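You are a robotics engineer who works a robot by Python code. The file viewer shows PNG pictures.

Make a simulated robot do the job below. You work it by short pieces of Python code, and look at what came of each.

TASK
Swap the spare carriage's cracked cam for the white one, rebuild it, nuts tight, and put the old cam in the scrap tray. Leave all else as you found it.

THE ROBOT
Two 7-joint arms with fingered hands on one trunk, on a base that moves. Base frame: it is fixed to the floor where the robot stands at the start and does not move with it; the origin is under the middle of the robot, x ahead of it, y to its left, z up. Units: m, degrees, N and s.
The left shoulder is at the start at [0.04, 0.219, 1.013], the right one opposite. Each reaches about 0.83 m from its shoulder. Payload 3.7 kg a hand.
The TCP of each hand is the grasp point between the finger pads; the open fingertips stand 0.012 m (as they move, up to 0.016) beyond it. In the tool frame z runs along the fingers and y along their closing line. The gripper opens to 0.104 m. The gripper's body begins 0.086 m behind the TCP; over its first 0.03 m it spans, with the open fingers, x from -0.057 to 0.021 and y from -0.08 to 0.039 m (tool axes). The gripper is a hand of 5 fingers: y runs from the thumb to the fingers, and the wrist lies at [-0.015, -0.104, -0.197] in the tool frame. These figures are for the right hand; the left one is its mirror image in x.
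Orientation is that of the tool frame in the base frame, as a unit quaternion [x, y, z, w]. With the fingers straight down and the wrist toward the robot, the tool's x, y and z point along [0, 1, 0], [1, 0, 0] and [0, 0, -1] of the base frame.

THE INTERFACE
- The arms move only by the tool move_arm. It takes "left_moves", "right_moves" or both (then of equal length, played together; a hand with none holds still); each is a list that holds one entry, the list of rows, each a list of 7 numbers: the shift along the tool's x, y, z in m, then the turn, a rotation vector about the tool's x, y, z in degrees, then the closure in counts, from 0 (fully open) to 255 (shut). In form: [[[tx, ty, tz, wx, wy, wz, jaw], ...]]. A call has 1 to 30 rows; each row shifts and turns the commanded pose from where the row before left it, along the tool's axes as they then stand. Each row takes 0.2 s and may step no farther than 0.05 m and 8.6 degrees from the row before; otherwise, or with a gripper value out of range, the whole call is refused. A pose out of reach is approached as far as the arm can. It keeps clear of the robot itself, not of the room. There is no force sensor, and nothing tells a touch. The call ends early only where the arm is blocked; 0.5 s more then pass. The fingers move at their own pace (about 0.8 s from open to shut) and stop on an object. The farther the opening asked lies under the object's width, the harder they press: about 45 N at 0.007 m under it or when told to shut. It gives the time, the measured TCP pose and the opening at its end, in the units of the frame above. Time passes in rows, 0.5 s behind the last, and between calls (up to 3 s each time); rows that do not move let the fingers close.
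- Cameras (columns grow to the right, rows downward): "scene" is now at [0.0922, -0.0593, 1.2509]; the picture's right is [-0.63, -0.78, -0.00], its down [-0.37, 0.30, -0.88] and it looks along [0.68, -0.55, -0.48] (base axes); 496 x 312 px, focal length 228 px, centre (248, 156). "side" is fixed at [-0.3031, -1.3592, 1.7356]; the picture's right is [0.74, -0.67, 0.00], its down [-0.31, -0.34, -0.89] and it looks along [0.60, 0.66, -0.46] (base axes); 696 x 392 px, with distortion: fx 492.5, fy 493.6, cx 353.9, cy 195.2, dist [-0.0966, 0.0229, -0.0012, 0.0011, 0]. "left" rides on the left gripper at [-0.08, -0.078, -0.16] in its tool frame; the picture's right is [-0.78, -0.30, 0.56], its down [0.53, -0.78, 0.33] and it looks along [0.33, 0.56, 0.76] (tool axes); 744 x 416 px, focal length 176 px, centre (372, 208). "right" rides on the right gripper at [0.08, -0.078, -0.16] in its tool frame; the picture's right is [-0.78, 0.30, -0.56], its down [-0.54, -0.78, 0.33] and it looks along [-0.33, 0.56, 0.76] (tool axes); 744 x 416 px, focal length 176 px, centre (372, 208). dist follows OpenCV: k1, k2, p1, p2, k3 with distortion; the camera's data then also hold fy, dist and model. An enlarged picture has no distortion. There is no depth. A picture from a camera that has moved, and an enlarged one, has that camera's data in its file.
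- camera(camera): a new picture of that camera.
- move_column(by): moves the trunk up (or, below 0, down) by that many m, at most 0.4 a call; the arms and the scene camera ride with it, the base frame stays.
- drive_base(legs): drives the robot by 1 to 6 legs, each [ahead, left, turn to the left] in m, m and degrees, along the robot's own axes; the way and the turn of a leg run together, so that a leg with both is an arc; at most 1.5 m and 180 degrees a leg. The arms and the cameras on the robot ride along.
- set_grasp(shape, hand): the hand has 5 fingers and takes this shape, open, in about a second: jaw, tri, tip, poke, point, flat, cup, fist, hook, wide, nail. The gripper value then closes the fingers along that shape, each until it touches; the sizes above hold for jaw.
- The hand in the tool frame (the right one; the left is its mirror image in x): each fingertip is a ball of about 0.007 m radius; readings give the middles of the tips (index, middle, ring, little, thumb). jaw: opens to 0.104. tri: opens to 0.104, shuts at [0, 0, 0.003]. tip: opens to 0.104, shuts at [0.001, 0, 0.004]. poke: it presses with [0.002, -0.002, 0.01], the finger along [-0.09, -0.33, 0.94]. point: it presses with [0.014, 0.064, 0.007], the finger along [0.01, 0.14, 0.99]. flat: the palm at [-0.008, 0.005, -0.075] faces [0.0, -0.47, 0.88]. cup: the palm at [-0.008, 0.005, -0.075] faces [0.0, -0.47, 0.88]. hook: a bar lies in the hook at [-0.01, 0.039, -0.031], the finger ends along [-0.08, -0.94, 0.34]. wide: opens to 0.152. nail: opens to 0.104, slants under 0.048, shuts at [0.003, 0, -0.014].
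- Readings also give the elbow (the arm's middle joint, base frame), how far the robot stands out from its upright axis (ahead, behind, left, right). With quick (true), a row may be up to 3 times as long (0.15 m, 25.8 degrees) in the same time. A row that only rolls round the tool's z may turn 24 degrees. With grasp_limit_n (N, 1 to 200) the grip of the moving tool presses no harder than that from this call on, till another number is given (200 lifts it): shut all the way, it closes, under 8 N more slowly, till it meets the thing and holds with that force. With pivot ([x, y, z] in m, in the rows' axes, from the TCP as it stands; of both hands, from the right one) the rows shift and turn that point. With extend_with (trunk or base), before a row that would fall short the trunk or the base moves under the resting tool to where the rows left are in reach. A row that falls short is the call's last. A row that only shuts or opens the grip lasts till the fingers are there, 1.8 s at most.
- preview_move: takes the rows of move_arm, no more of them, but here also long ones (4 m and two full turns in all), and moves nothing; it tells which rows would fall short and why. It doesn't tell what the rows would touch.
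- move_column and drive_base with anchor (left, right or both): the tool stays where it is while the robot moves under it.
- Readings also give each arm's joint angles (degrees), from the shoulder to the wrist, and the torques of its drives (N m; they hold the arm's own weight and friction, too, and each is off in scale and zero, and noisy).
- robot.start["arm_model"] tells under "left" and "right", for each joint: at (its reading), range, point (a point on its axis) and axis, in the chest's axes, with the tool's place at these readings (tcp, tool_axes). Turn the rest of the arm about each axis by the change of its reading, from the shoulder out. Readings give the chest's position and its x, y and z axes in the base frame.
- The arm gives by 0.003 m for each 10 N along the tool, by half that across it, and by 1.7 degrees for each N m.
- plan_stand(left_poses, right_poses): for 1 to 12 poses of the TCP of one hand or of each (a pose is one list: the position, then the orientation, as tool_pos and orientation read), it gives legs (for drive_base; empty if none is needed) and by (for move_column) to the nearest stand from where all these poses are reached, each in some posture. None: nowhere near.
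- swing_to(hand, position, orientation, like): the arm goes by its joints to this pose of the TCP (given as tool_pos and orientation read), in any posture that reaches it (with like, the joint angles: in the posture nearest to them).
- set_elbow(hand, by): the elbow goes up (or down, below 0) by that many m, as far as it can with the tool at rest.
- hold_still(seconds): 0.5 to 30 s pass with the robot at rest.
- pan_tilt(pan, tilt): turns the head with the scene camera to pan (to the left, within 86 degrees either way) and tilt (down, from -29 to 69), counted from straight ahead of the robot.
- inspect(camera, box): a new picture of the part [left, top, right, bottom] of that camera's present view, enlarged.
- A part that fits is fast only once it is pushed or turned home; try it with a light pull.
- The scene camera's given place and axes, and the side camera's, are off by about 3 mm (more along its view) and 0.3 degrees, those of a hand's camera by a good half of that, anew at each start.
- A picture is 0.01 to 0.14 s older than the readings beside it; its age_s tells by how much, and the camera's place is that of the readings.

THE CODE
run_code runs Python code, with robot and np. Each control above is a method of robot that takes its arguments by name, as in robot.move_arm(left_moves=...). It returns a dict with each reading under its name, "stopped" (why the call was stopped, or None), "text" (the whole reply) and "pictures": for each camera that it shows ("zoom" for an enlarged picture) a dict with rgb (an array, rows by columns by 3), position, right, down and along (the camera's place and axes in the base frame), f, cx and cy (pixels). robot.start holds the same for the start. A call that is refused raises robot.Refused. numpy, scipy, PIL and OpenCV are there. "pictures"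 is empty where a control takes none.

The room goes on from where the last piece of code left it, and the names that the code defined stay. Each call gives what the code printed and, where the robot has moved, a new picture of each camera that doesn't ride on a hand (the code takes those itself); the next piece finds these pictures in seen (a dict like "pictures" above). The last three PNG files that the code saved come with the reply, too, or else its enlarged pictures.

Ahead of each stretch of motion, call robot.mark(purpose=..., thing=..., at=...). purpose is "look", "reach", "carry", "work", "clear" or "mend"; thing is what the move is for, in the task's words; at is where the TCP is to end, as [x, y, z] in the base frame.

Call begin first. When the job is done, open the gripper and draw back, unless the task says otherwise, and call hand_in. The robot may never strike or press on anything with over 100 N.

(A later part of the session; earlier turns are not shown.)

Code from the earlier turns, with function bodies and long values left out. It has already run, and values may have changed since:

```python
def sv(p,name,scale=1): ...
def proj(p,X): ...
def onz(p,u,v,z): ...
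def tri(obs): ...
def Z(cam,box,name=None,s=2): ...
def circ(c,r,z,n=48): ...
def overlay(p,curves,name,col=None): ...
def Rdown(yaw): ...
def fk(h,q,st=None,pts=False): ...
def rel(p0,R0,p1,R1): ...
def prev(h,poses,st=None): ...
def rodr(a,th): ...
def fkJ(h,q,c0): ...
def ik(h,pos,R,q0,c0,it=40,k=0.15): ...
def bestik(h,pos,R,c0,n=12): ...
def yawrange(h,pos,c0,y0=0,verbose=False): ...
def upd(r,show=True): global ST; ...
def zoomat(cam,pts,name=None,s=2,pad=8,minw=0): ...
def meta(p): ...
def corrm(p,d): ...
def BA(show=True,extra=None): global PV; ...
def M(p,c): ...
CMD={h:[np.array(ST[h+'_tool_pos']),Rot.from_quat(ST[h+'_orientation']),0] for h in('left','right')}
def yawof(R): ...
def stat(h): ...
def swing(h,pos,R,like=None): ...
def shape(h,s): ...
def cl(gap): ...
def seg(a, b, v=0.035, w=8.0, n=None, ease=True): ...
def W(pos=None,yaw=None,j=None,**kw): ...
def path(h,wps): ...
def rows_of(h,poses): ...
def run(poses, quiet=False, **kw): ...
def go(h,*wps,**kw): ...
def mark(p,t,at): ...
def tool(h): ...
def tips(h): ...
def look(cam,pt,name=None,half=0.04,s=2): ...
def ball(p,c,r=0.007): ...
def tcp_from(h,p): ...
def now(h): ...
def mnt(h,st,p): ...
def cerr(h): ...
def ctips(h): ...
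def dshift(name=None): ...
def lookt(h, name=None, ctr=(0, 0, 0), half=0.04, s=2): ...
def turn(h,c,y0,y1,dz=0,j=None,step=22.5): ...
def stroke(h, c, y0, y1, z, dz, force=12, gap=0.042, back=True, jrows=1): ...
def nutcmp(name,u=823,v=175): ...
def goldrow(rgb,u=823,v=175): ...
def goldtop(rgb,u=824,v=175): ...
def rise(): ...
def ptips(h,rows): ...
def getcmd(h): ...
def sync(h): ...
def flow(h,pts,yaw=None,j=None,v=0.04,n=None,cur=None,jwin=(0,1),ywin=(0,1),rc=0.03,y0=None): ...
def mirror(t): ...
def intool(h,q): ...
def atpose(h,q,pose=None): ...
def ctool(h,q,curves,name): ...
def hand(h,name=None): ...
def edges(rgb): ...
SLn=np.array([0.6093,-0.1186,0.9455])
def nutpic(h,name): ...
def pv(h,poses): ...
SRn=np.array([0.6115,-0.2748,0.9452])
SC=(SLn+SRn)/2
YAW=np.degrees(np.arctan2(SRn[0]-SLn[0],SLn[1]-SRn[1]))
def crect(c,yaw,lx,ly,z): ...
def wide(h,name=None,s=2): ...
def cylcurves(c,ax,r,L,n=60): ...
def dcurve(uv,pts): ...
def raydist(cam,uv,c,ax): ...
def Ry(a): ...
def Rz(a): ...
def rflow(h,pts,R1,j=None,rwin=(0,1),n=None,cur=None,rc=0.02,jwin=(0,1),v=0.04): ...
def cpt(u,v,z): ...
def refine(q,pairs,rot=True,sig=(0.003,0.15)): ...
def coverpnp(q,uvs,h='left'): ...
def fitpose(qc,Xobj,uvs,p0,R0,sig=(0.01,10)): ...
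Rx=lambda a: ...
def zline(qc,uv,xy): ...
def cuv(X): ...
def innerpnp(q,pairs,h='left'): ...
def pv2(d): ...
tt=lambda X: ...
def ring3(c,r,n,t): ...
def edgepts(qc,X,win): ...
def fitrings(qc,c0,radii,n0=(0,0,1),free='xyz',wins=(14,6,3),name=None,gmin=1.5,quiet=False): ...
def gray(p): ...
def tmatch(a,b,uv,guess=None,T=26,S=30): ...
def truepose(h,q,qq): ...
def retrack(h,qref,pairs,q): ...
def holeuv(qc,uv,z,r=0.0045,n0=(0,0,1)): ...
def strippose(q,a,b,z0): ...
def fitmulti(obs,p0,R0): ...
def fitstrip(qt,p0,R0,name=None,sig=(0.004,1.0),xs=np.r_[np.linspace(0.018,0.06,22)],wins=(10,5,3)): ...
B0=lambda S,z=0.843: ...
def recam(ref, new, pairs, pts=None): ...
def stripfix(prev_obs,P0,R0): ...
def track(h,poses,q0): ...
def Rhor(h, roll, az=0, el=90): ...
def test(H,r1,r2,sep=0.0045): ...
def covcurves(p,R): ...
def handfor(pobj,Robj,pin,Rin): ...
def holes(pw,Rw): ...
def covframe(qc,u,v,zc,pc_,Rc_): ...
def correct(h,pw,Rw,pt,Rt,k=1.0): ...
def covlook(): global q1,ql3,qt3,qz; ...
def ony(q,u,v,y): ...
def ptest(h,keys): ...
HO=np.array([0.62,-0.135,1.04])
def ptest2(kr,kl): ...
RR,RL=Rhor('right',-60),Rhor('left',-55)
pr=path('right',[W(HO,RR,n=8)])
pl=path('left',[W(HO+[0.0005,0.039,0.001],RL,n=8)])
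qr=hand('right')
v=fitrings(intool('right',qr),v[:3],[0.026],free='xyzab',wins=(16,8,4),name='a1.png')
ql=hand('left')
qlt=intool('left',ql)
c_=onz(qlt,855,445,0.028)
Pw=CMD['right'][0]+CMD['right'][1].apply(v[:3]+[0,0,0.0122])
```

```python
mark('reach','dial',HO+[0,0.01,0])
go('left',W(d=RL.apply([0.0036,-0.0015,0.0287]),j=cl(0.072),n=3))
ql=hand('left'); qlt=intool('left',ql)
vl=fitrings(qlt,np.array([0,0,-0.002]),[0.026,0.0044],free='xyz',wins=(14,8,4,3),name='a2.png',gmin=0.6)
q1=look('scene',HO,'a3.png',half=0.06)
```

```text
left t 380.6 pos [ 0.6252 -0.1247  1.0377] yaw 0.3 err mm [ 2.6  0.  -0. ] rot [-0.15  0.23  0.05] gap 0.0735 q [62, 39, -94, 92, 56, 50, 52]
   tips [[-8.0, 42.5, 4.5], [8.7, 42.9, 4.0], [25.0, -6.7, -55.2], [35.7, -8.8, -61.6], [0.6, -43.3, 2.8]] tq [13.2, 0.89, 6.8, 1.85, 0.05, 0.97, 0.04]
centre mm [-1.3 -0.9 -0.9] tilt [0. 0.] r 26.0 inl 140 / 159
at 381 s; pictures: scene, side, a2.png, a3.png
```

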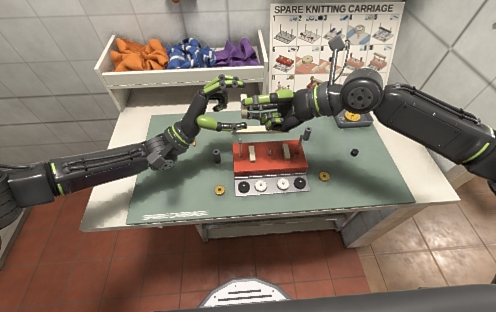

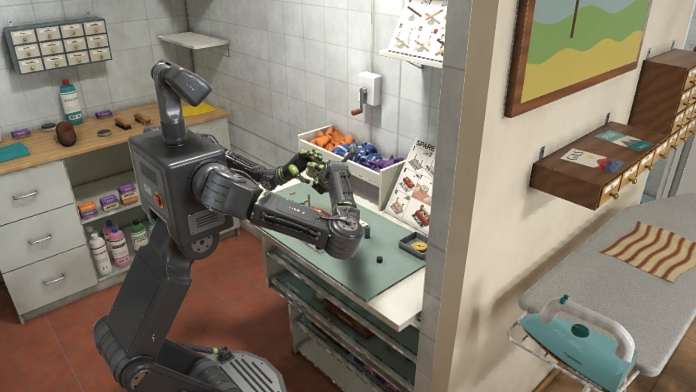

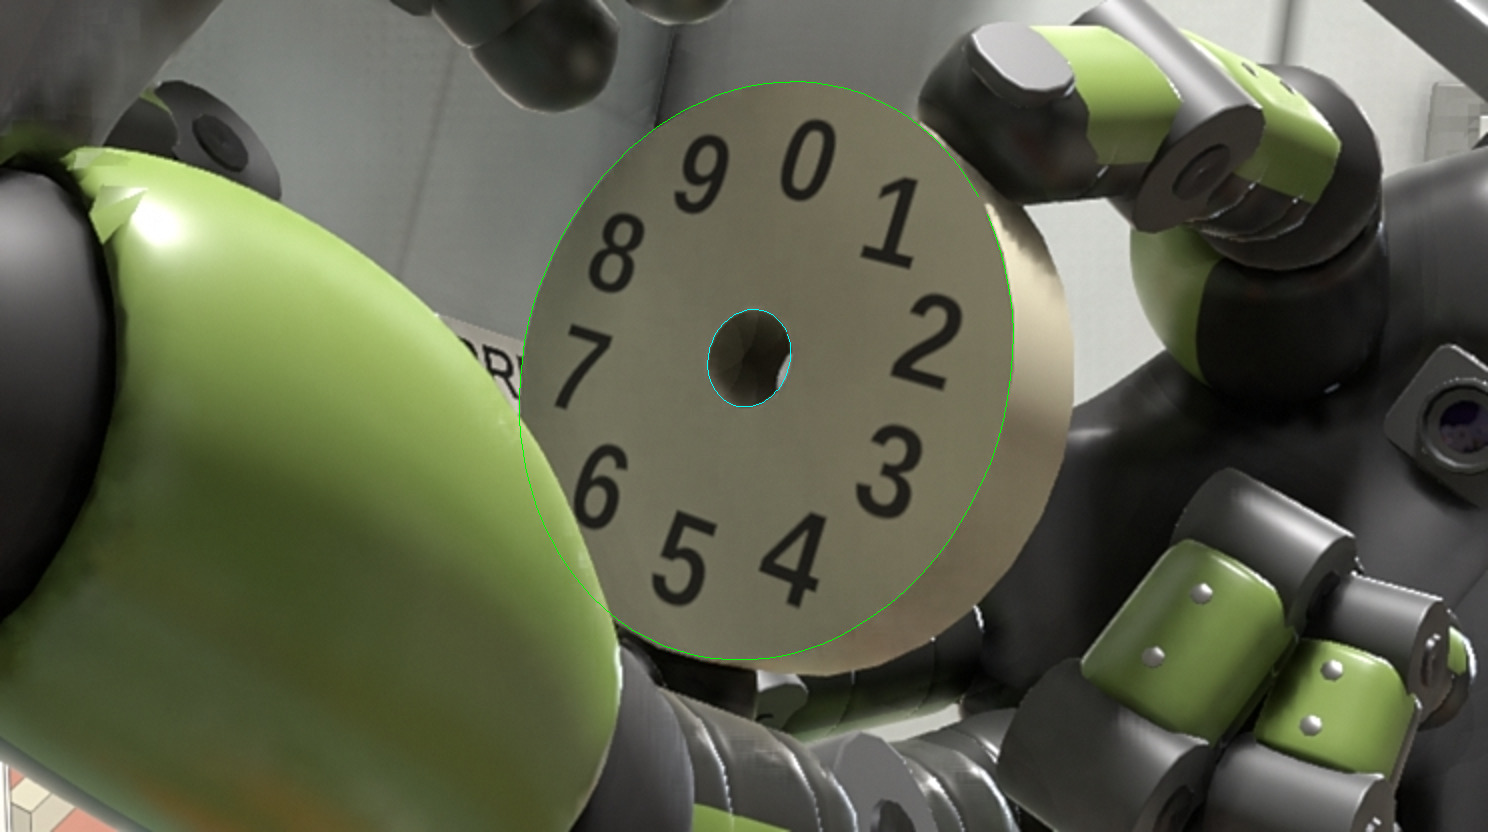

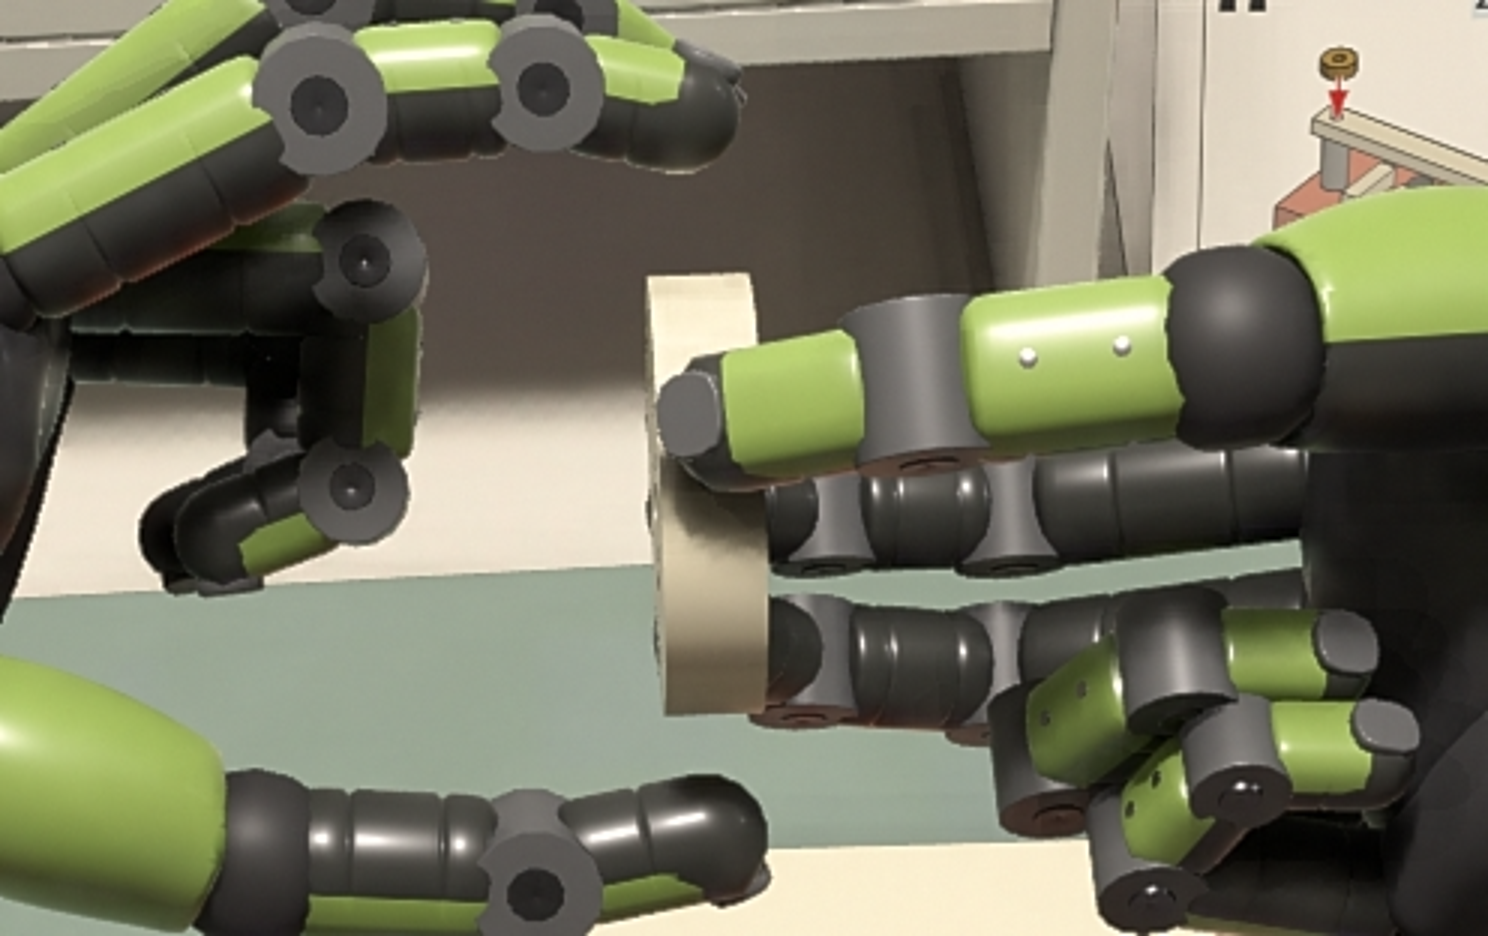

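```python
go('left',W(d=RL.apply([-0.0005,-0.0003,0.0012]),j=cl(0.064),n=1),W(j=255,n=1),W(n=2),grasp_limit_n=14)
ql=hand('left'); qlt=intool('left',ql)
vl=fitrings(qlt,np.array([0,0,-0.002]),[0.026,0.0044],free='xyzab',wins=(14,8,4,3),name='a2.png',gmin=0.6)
q1=look('scene',HO,'a3.png',half=0.06); stat('right')
```

```text
left t 383.6 pos [ 0.6229 -0.1269  1.0377] yaw 0.2 err mm [ 0.9 -1.  -0. ] rot [-0.18  0.31 -0.03] gap 0.0409 q [62, 39, -94, 92, 57, 50, 51]
   tips [[-8.7, 26.9, 4.0], [9.2, 25.3, 4.0], [24.8, -6.2, -64.8], [37.4, -6.1, -69.5], [-1.7, -31.5, 2.9]] tq [13.03, 0.69, 6.28, 2.42, -0.23, 1.05, -0.02]
centre mm [-1.2 -1.  -2.9] tilt [0.3 0. ] r 26.0 inl 140 / 153
right t 383.6 pos [ 0.6194 -0.1359  1.0376] yaw -0.0 err mm [-0.6 -0.9 -2.4] rot [ 0.02 -0.08 -0.08] gap 0.0426 q [59, 51, -62, 114, 90, -43, 126]
   tips [[8.1, 29.5, 4.0], [-9.6, 29.7, 4.2], [-24.4, -4.6, -66.7], [-37.2, -6.0, -69.8], [-1.3, -30.3, 3.3]] tq [12.11, 3.17, 6.88, 1.41, 0.02, 1.23, 0.09]
at 384 s; pictures: scene, side, a2.png, a3.png
```

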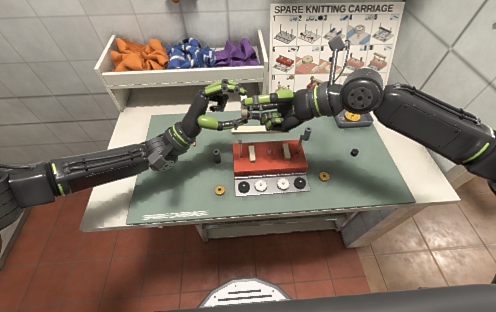

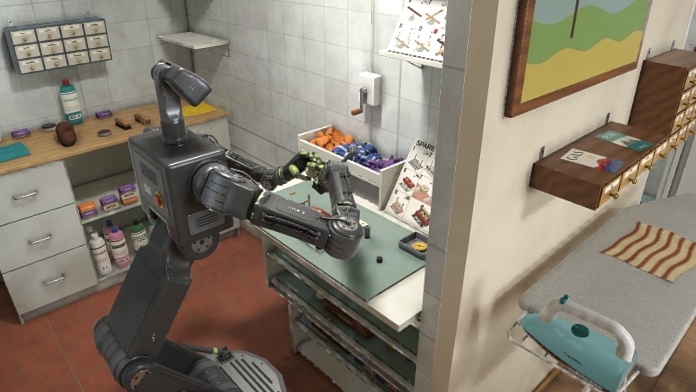

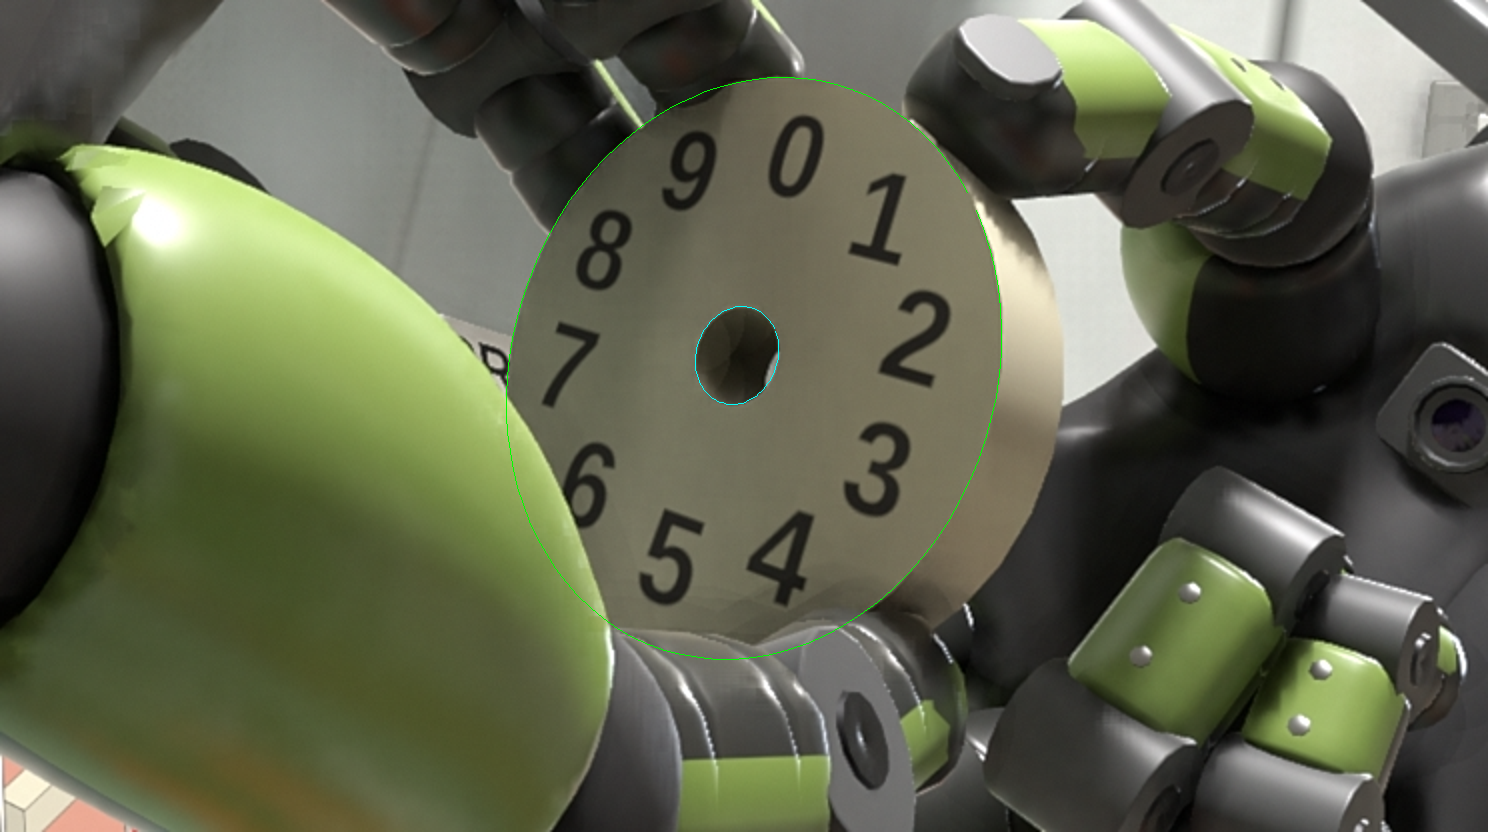

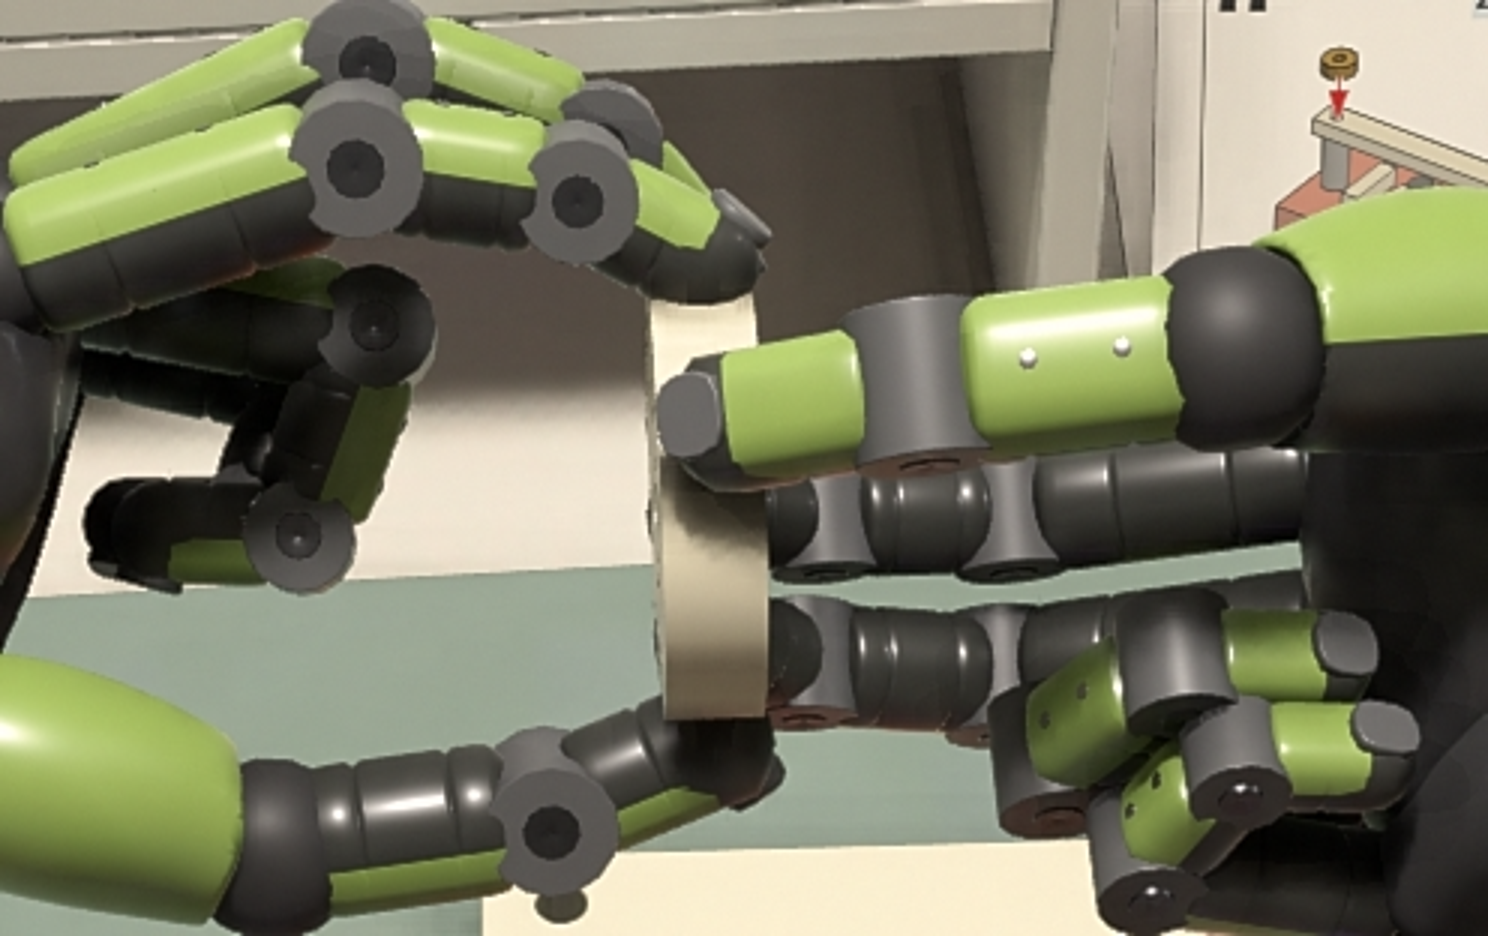

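```python
mark('clear','dial',[0.626,-0.458,0.875])
pr=path('right',[W(j=cl(0.072),n=2),W(HO+[0,-0.012,0],n=1),W(HO+[0,-0.04,0],n=1)])
pr+=rflow('right',[[0.622,-0.30,1.04],[0.626,-0.458,0.98],[0.626,-0.458,0.875]],Rdown(0),cur=pr[-1],j=cl(0.04),rwin=(0,0.8),rc=0.05,jwin=(0.3,1))
print(len(pr))
if pv('right',pr): run({'right':pr})
ql=hand('left'); qlt=intool('left',ql)
vl=fitrings(qlt,vl[:3],[0.026,0.0044],free='xyzab',wins=(14,8,4,3),name='a2.png',gmin=0.6)
q1=look('scene',[0.61,-0.197,0.90],'a1.png',half=0.1)
```

```text
20
right t 389.1 pos [ 0.6261 -0.4576  0.8734] yaw -0.2 err mm [ 0.1  0.4 -1.6] rot [ 0.41  0.08 -0.16] gap 0.0392 q [56, 75, -70, 112, 50, -53, 48]
   tips [[9.4, 26.4, 4.9], [-9.2, 27.1, 3.6], [-25.0, -6.8, -55.5], [-37.3, -8.6, -60.9], [-0.3, -27.8, 2.4]] tq [9.53, 6.13, 6.47, 1.41, -0.42, 0.47, 0.06]
centre mm [-1.4 -1.3 -2.9] tilt [0.3 0.7] r 26.0 inl 143 / 154
at 389 s; pictures: scene, side, a2.png, a1.png
```

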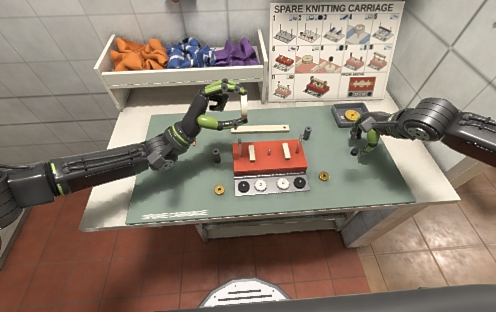

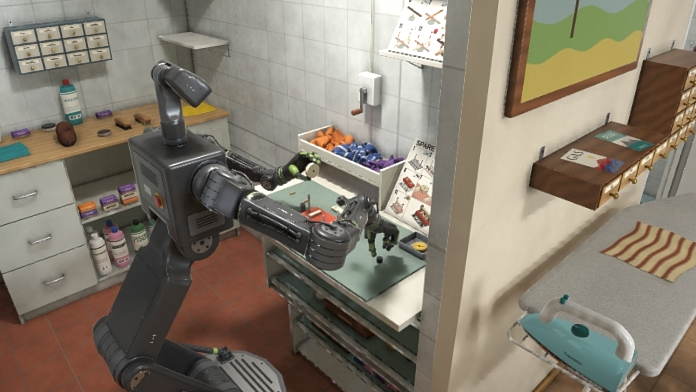

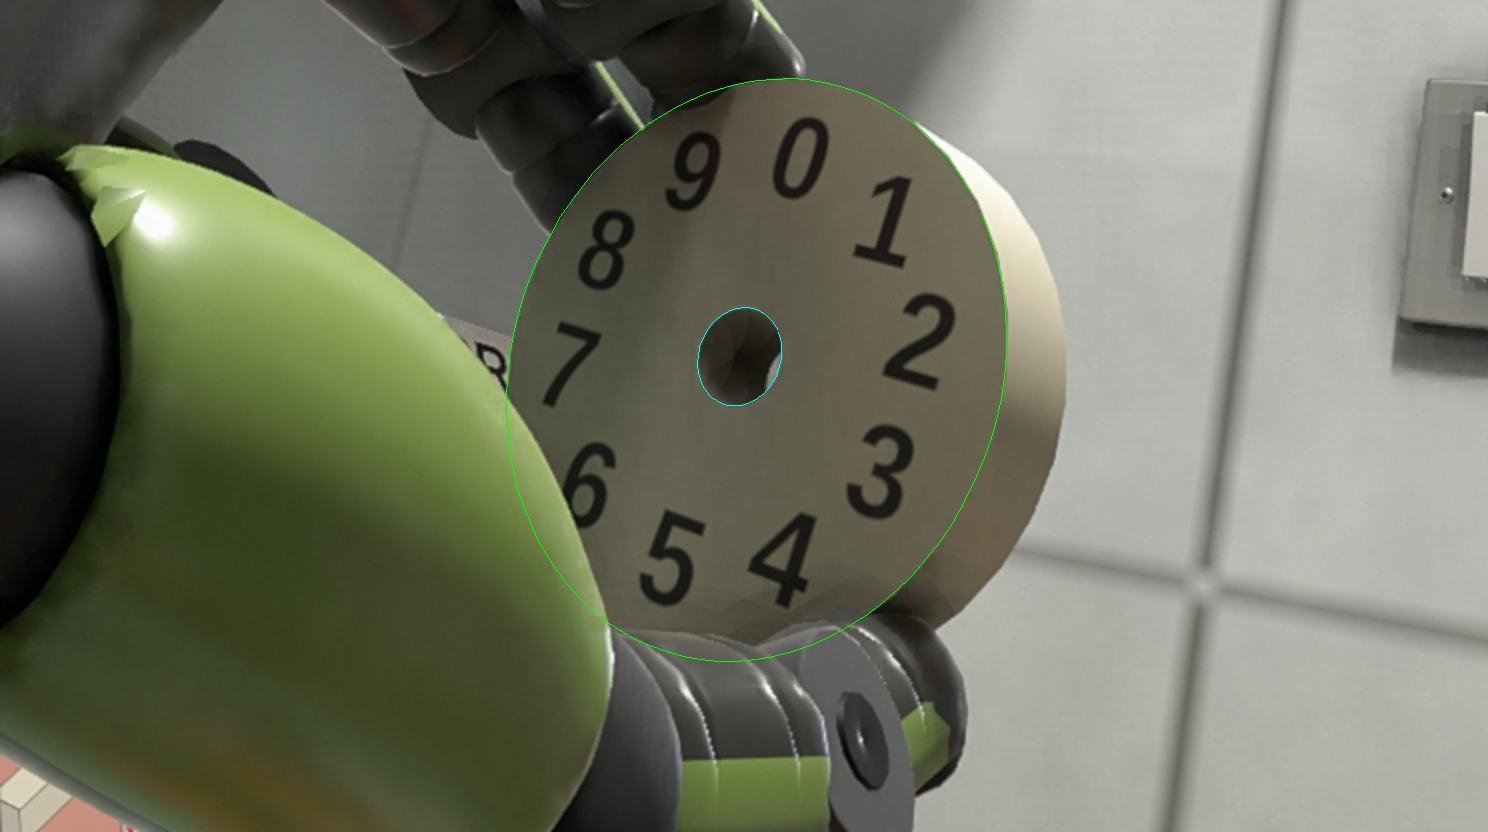

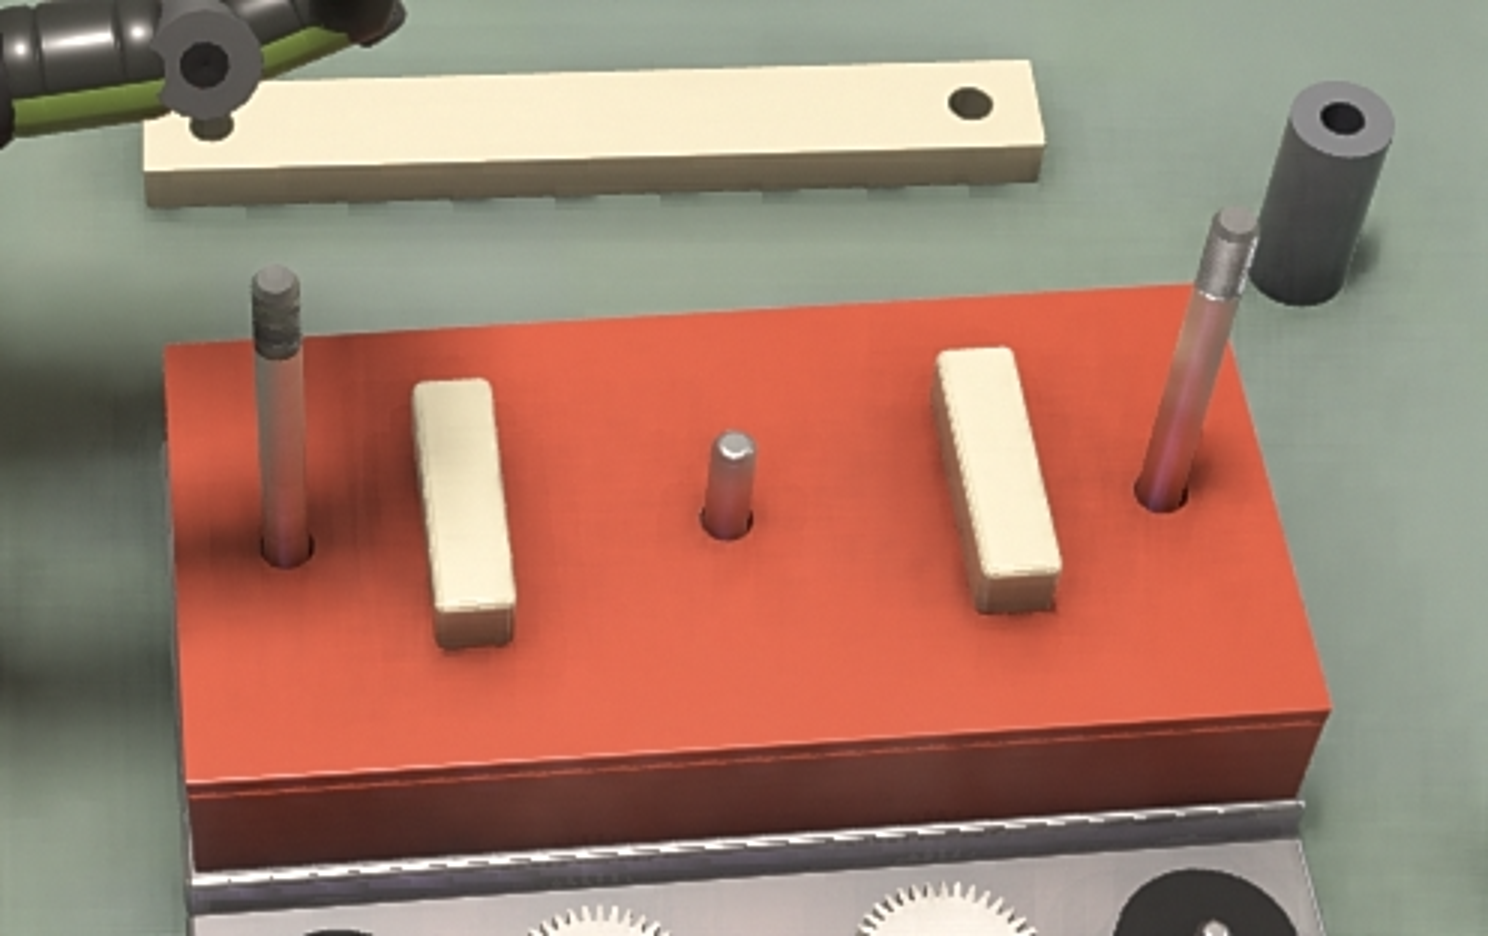

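```python
PIN=np.array([SC[0],SC[1],0.8944])
prs=[(np.array(SLn),(275,280)),(np.array(SRn),(1236,220)),(PIN,(735,443))]
print([np.round(proj(q1,X)[0]-uv,1) for X,uv in prs])
QS=refine(q1,prs,sig=(0.003,0.1))
LM={}
for nm,uv,z in [('cFL',(165,345),0.872),('cNL',(188,780),0.872),('cNR',(1331,708),0.872),('hL',(287,548),0.872),('hC',(727,521),0.872),('hR',(1161,494),0.872)]:
    LM[nm]=onz(QS,uv[0],uv[1],z); print(nm,(cuv(LM[nm])*1000).round(1))
for nm,uv in [('LFL',(413,382)),('LFR',(490,378)),('LNL',(435,608)),('LNR',(515,603)),('RFL',(937,351)),('RFR',(1012,347)),('RNL',(985,576)),('RNR',(1062,571))]:
    print(nm,(cuv(onz(QS,uv[0],uv[1],0.884))*1000).round(1))
q2=look('side',[0.61,-0.197,0.90],'a2.png',half=0.08); dshift()
qr=Z('right',[0,130,248,270]); sv(qr,'a3.png')
```

```text
[array([-4.6,  3.8]), array([-1.5,  3.7]), array([-2.9,  4.3])]
refine [-0.6  0.7 -1.6] [-0.01 -0.    0.  ] res px [-0.2 -0.1  0.2 -0.1 -0.   0.2]
cFL [ 48.4  97.7 872. ]
cNL [-46.6  97.9 872. ]
cNR [-48.3 -97.8 872. ]
hL [3.00e-01 7.82e+01 8.72e+02]
hC [-2.00e-01 -2.00e-01  8.72e+02]
hR [-7.00e-01 -7.83e+01  8.72e+02]
LFL [ 26.4  53.6 884. ]
LFR [ 26.1  39.8 884. ]
LNL [-23.1  54.  884. ]
LNR [-23.2  40.3 884. ]
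RFL [ 25.6 -40.9 884. ]
RFR [ 25.4 -54.6 884. ]
RNL [-24.3 -40.6 884. ]
RNR [-24.3 -54.  884. ]
carriage shift px (0.28mm): [(27, -1, 0.35), (3, 19, 0.42), (-30, -30, 0.08), (28, -6, 0.37)]
at 389 s; pictures: a2.png, a3.png
```

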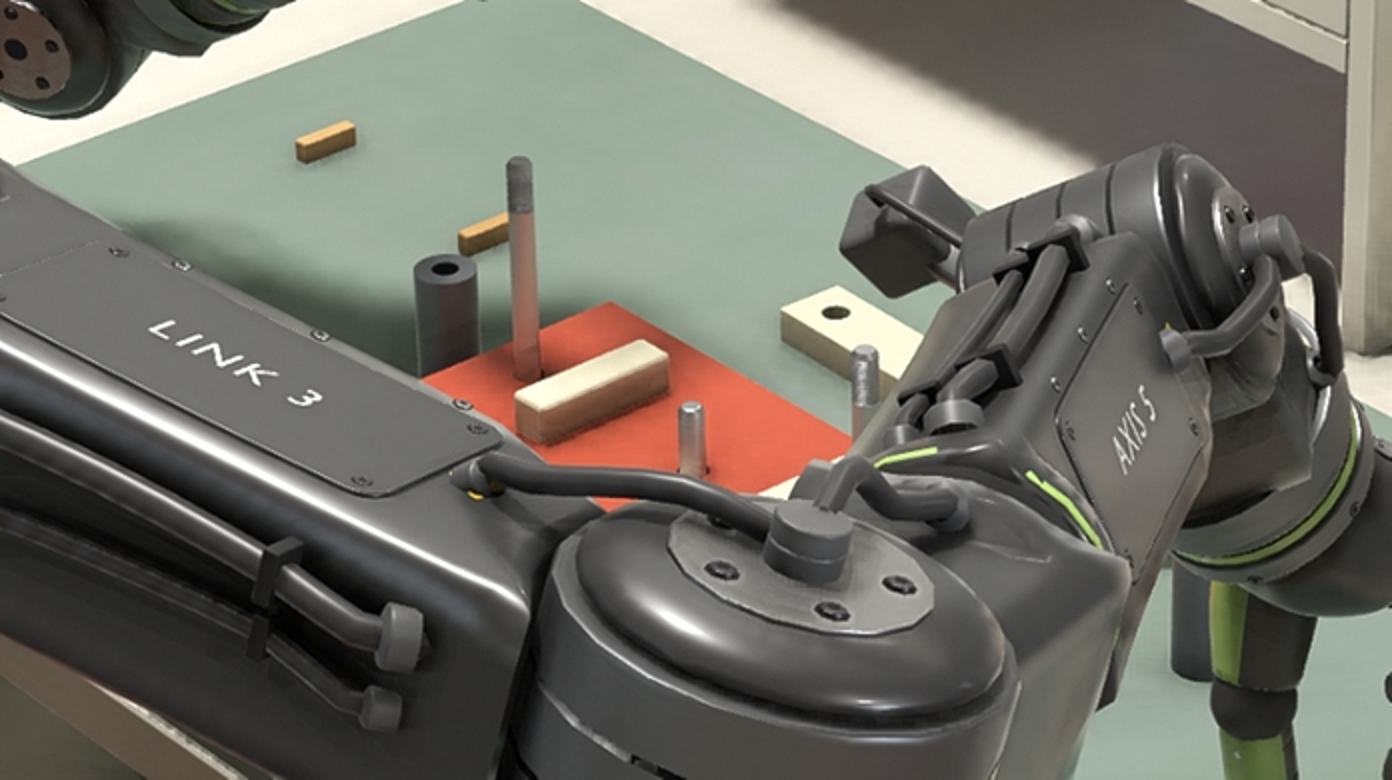

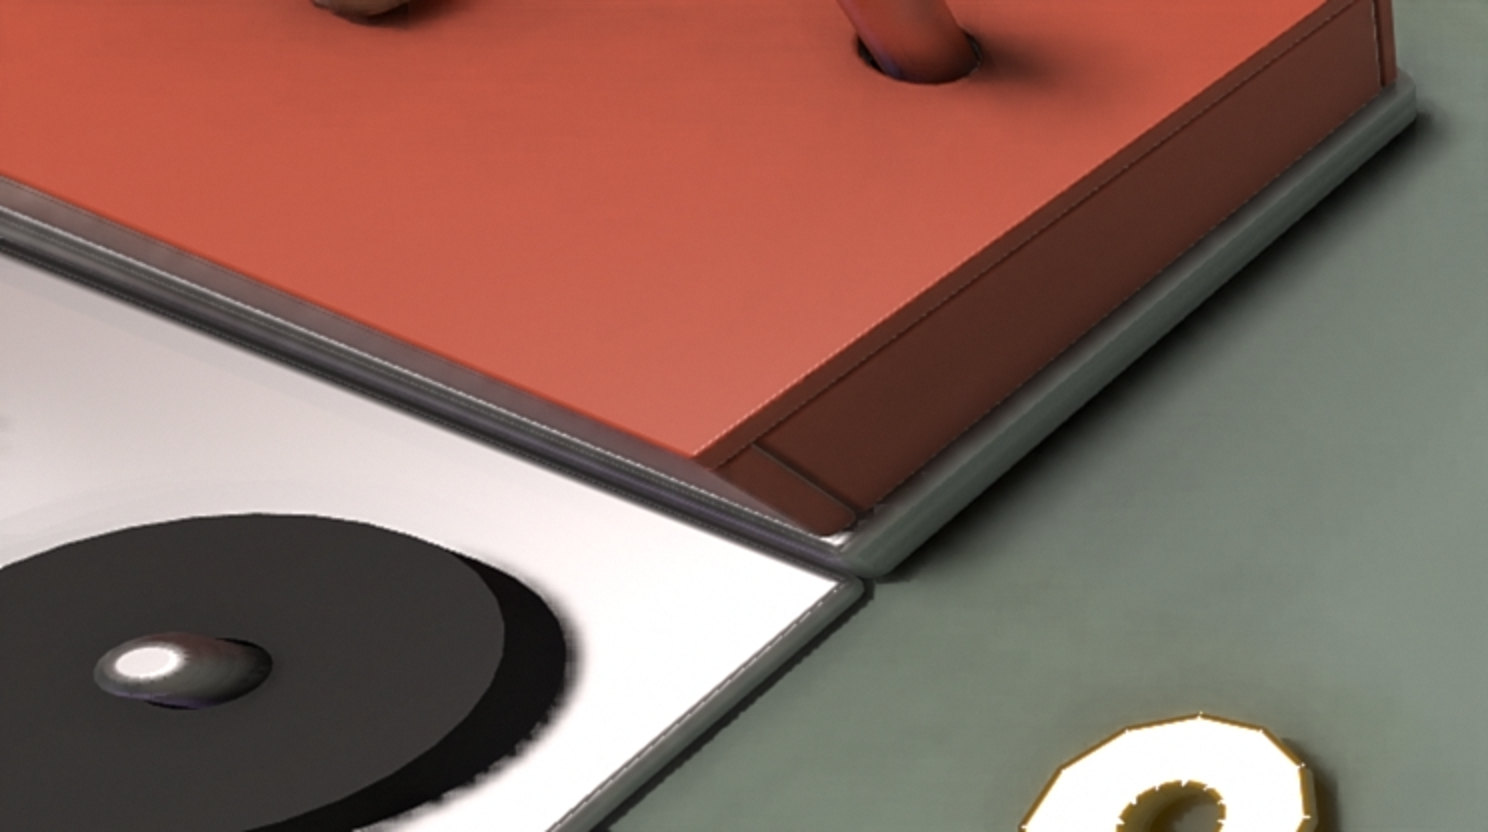

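```python
QD=refine(q2,[(np.array(SLn),(519,161)),(np.array(SRn),(865,350)),(PIN,(691,406))],sig=(0.003,0.1))
LM['cFR']=cpt(0.0467,-0.0981,0.872)
d0=onz(qlt,801,158,vl[2])-onz(qlt,672,558,vl[2]); a=Rdown(0).apply(d0); fy=YAW-np.degrees(np.arctan2(a[1],a[0])); print('yaw',fy)
fy=fy-1.5
Rf=Rdown(fy); ph=np.array([SC[0],SC[1],0.9085])-Rf.apply([vl[0],vl[1],0]); print(ph)
mark('carry','dial',[ph[0],ph[1],0.8815])
pl=rflow('left',[[0.615,-0.16,1.02],[ph[0],ph[1],0.985]],Rdown(0),rc=0.03)
pl+=flow('left',[[ph[0],ph[1],0.94],ph],yaw=fy,cur=pl[-1],n=6,ywin=(0,0.85))
print(len(pl))
if pv('left',pl): run({'left':pl},grasp_limit_n=14)
ql=hand('left'); qlt=intool('left',ql)
vl=fitrings(qlt,vl[:3],[0.026,0.0044],free='xyzab',wins=(14,8,4,3),gmin=0.6)
qw=wide('left','a3.png')
q1=look('scene',[0.61,-0.197,0.90],'a1.png',half=0.1); q2=look('side',[0.61,-0.197,0.90],'a2.png',half=0.08)
```

```text
refine [ 0.1  0.3 -0.7] [-0.   -0.01 -0.  ] res px [-0.7 -0.4  0.5  0.2  0.1  0.2]
yaw 44.140039153033406
[ 0.61038576 -0.19482608  0.9085    ]
20
left t 394.7 pos [ 0.6098 -0.1956  0.9082] yaw 42.6 err mm [-0.6 -0.8 -0.3] rot [ 0.09  0.21 -0.03] gap 0.0401 q [82, -10, -93, 78, 54, -110, 127]
   tips [[-9.0, 26.2, 3.7], [9.4, 25.2, 3.6], [24.9, -4.7, -64.5], [36.9, -5.1, -71.1], [-1.7, -31.5, 2.9]] tq [15.17, -1.55, 5.84, 0.4, -0.74, -0.25, -0.05]
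centre mm [-2.1 -1.5 -3.2] tilt [1.  0.8] r 26.0 inl 149 / 153
at 395 s; pictures: scene, side, a3.png, a1.png, a2.png
```

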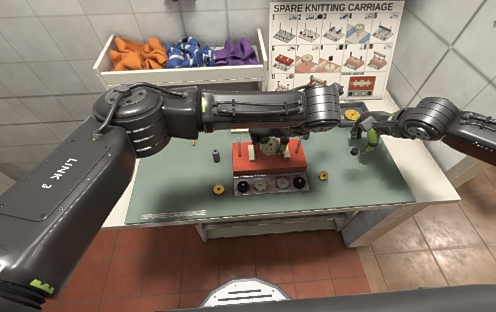

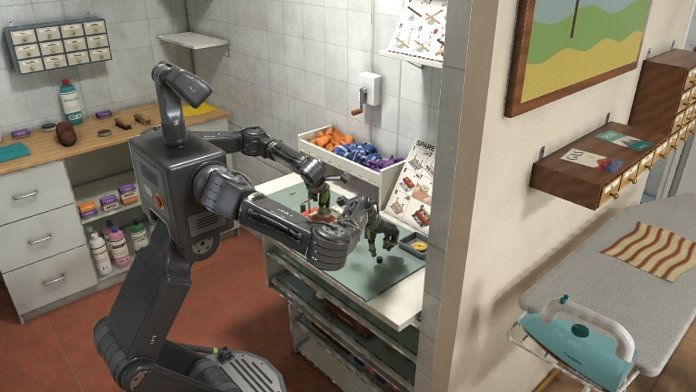

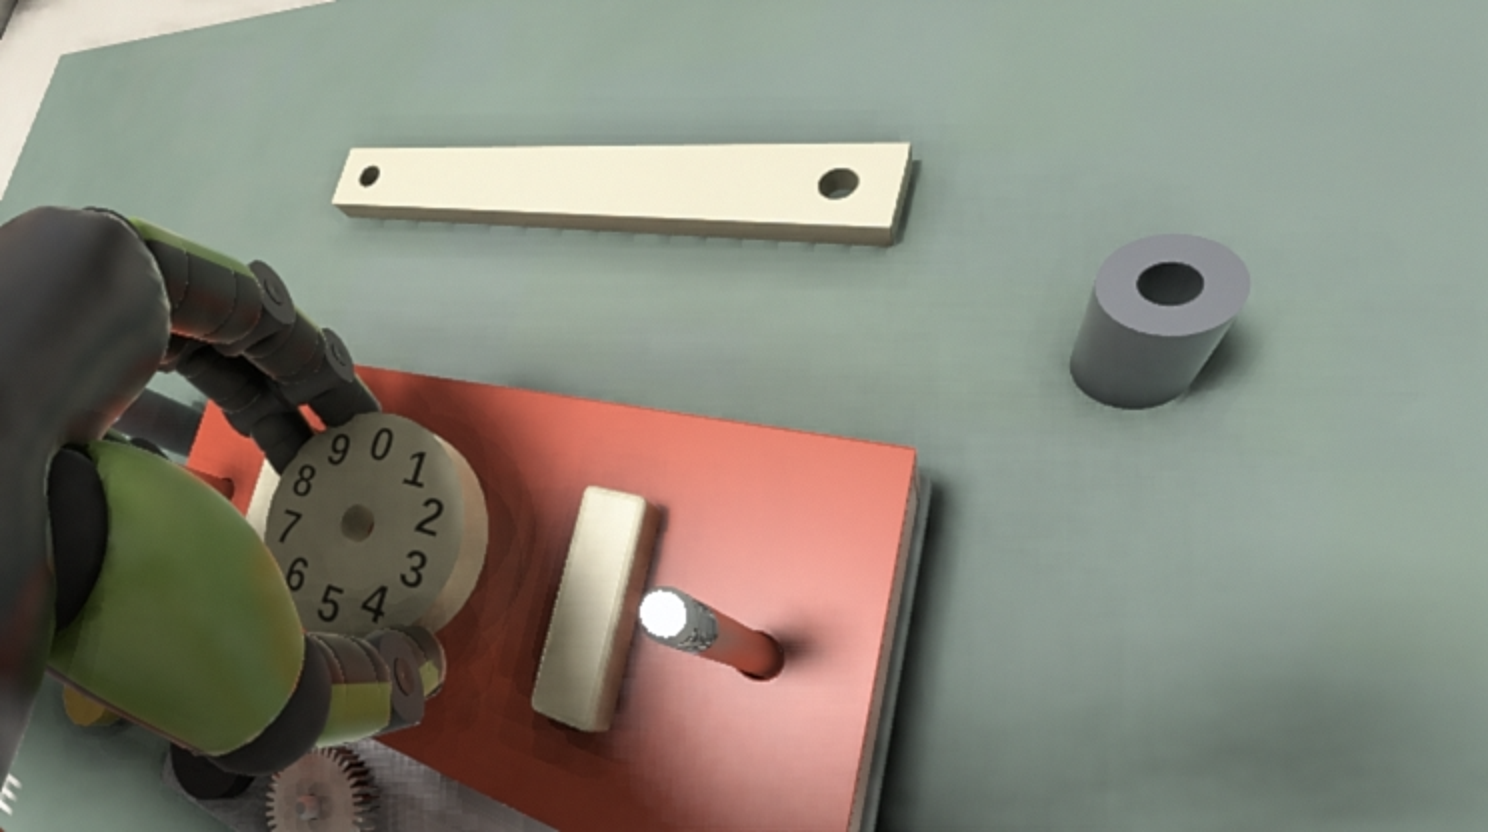

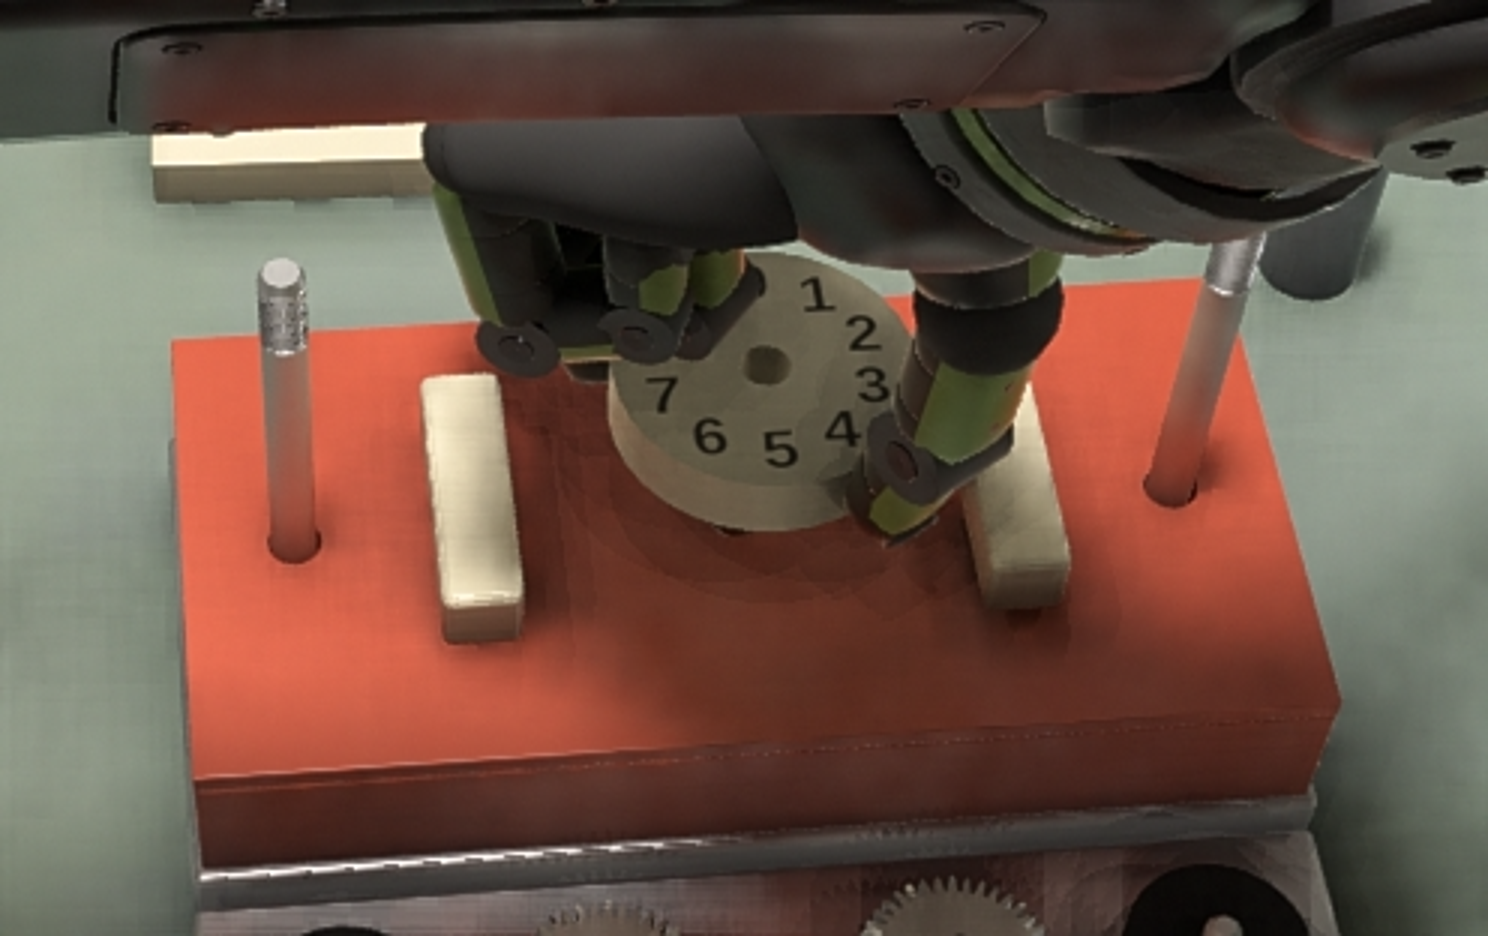

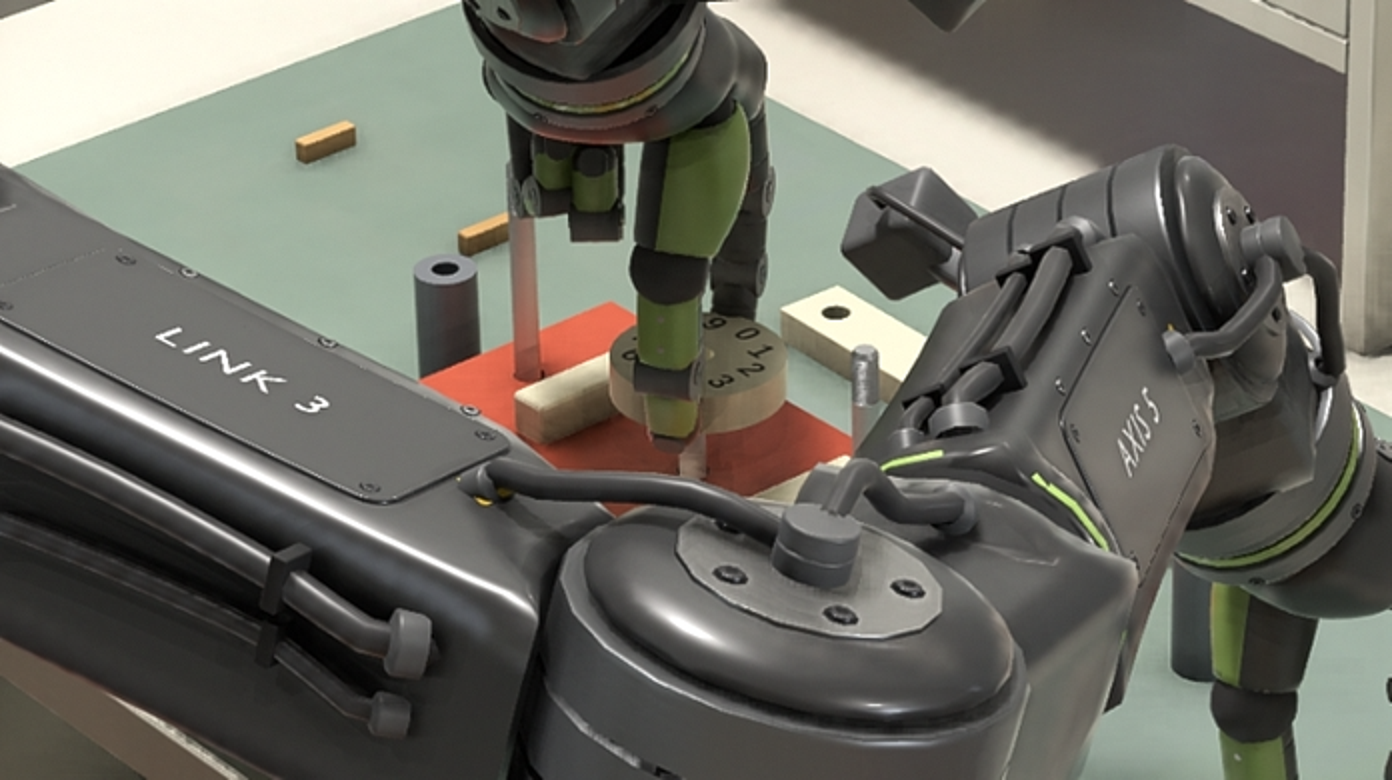

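```python
SMARK=[(275,280),(188,780),(1331,708),(435,608),(287,560),(165,345)]
s1=recam(QS,q1,SMARK); s2=recam(QD,q2,[(326,142),(447,268),(865,350),(836,312)])
vs=fitrings(s1,onz(s1,767,365,0.9115),[0.026,0.0044],free='xy',wins=(10,5,3),gmin=0.6,name='a1.png'); print('scene',((vs[:3]-PIN)*1000).round(1))
X,res=tri([(s1,767,365),(s2,698.5,355)]); print('tri',((X-PIN)*1000).round(1),res)
prL=[(np.array(SRn),(662,614)),(LM['hR'],(759,655)),(LM['cFR'],(916,449))]
qq=innerpnp(qw,prL,'left'); P_,R_=truepose('left',qw,qq); Xd=P_+R_.apply(vl[:3]); print('hand',((Xd-PIN)*1000).round(1))
overlay(s2,[circ(X[:2],0.026,X[2]),circ(X[:2],0.026,X[2]-0.0123)],'a2.png')
```

```text
shift [ 8.  -5.5]
shift [-0.  0.]
centre mm [ 612.6 -199.4  911.5] tilt [0. 0.] r 26.0 inl 95 / 135
scene [ 2.2 -2.7 17.1]
tri [ 1.2 -2.8 17.9] [0.19 0.19]
refine [ 3.3 -0.4  1.8] [-0.11 -0.13  0.09] res px [ 1.7 -1.5 -1.8  2.6 -0.6 -0.4]
hand true - cmd (mm) [ 1.7 -1.4 -3.1] true [ 0.6121 -0.1962  0.9054]
hand [ 1.5 -1.8 14.4]
at 395 s; pictures: a1.png, a2.png
```

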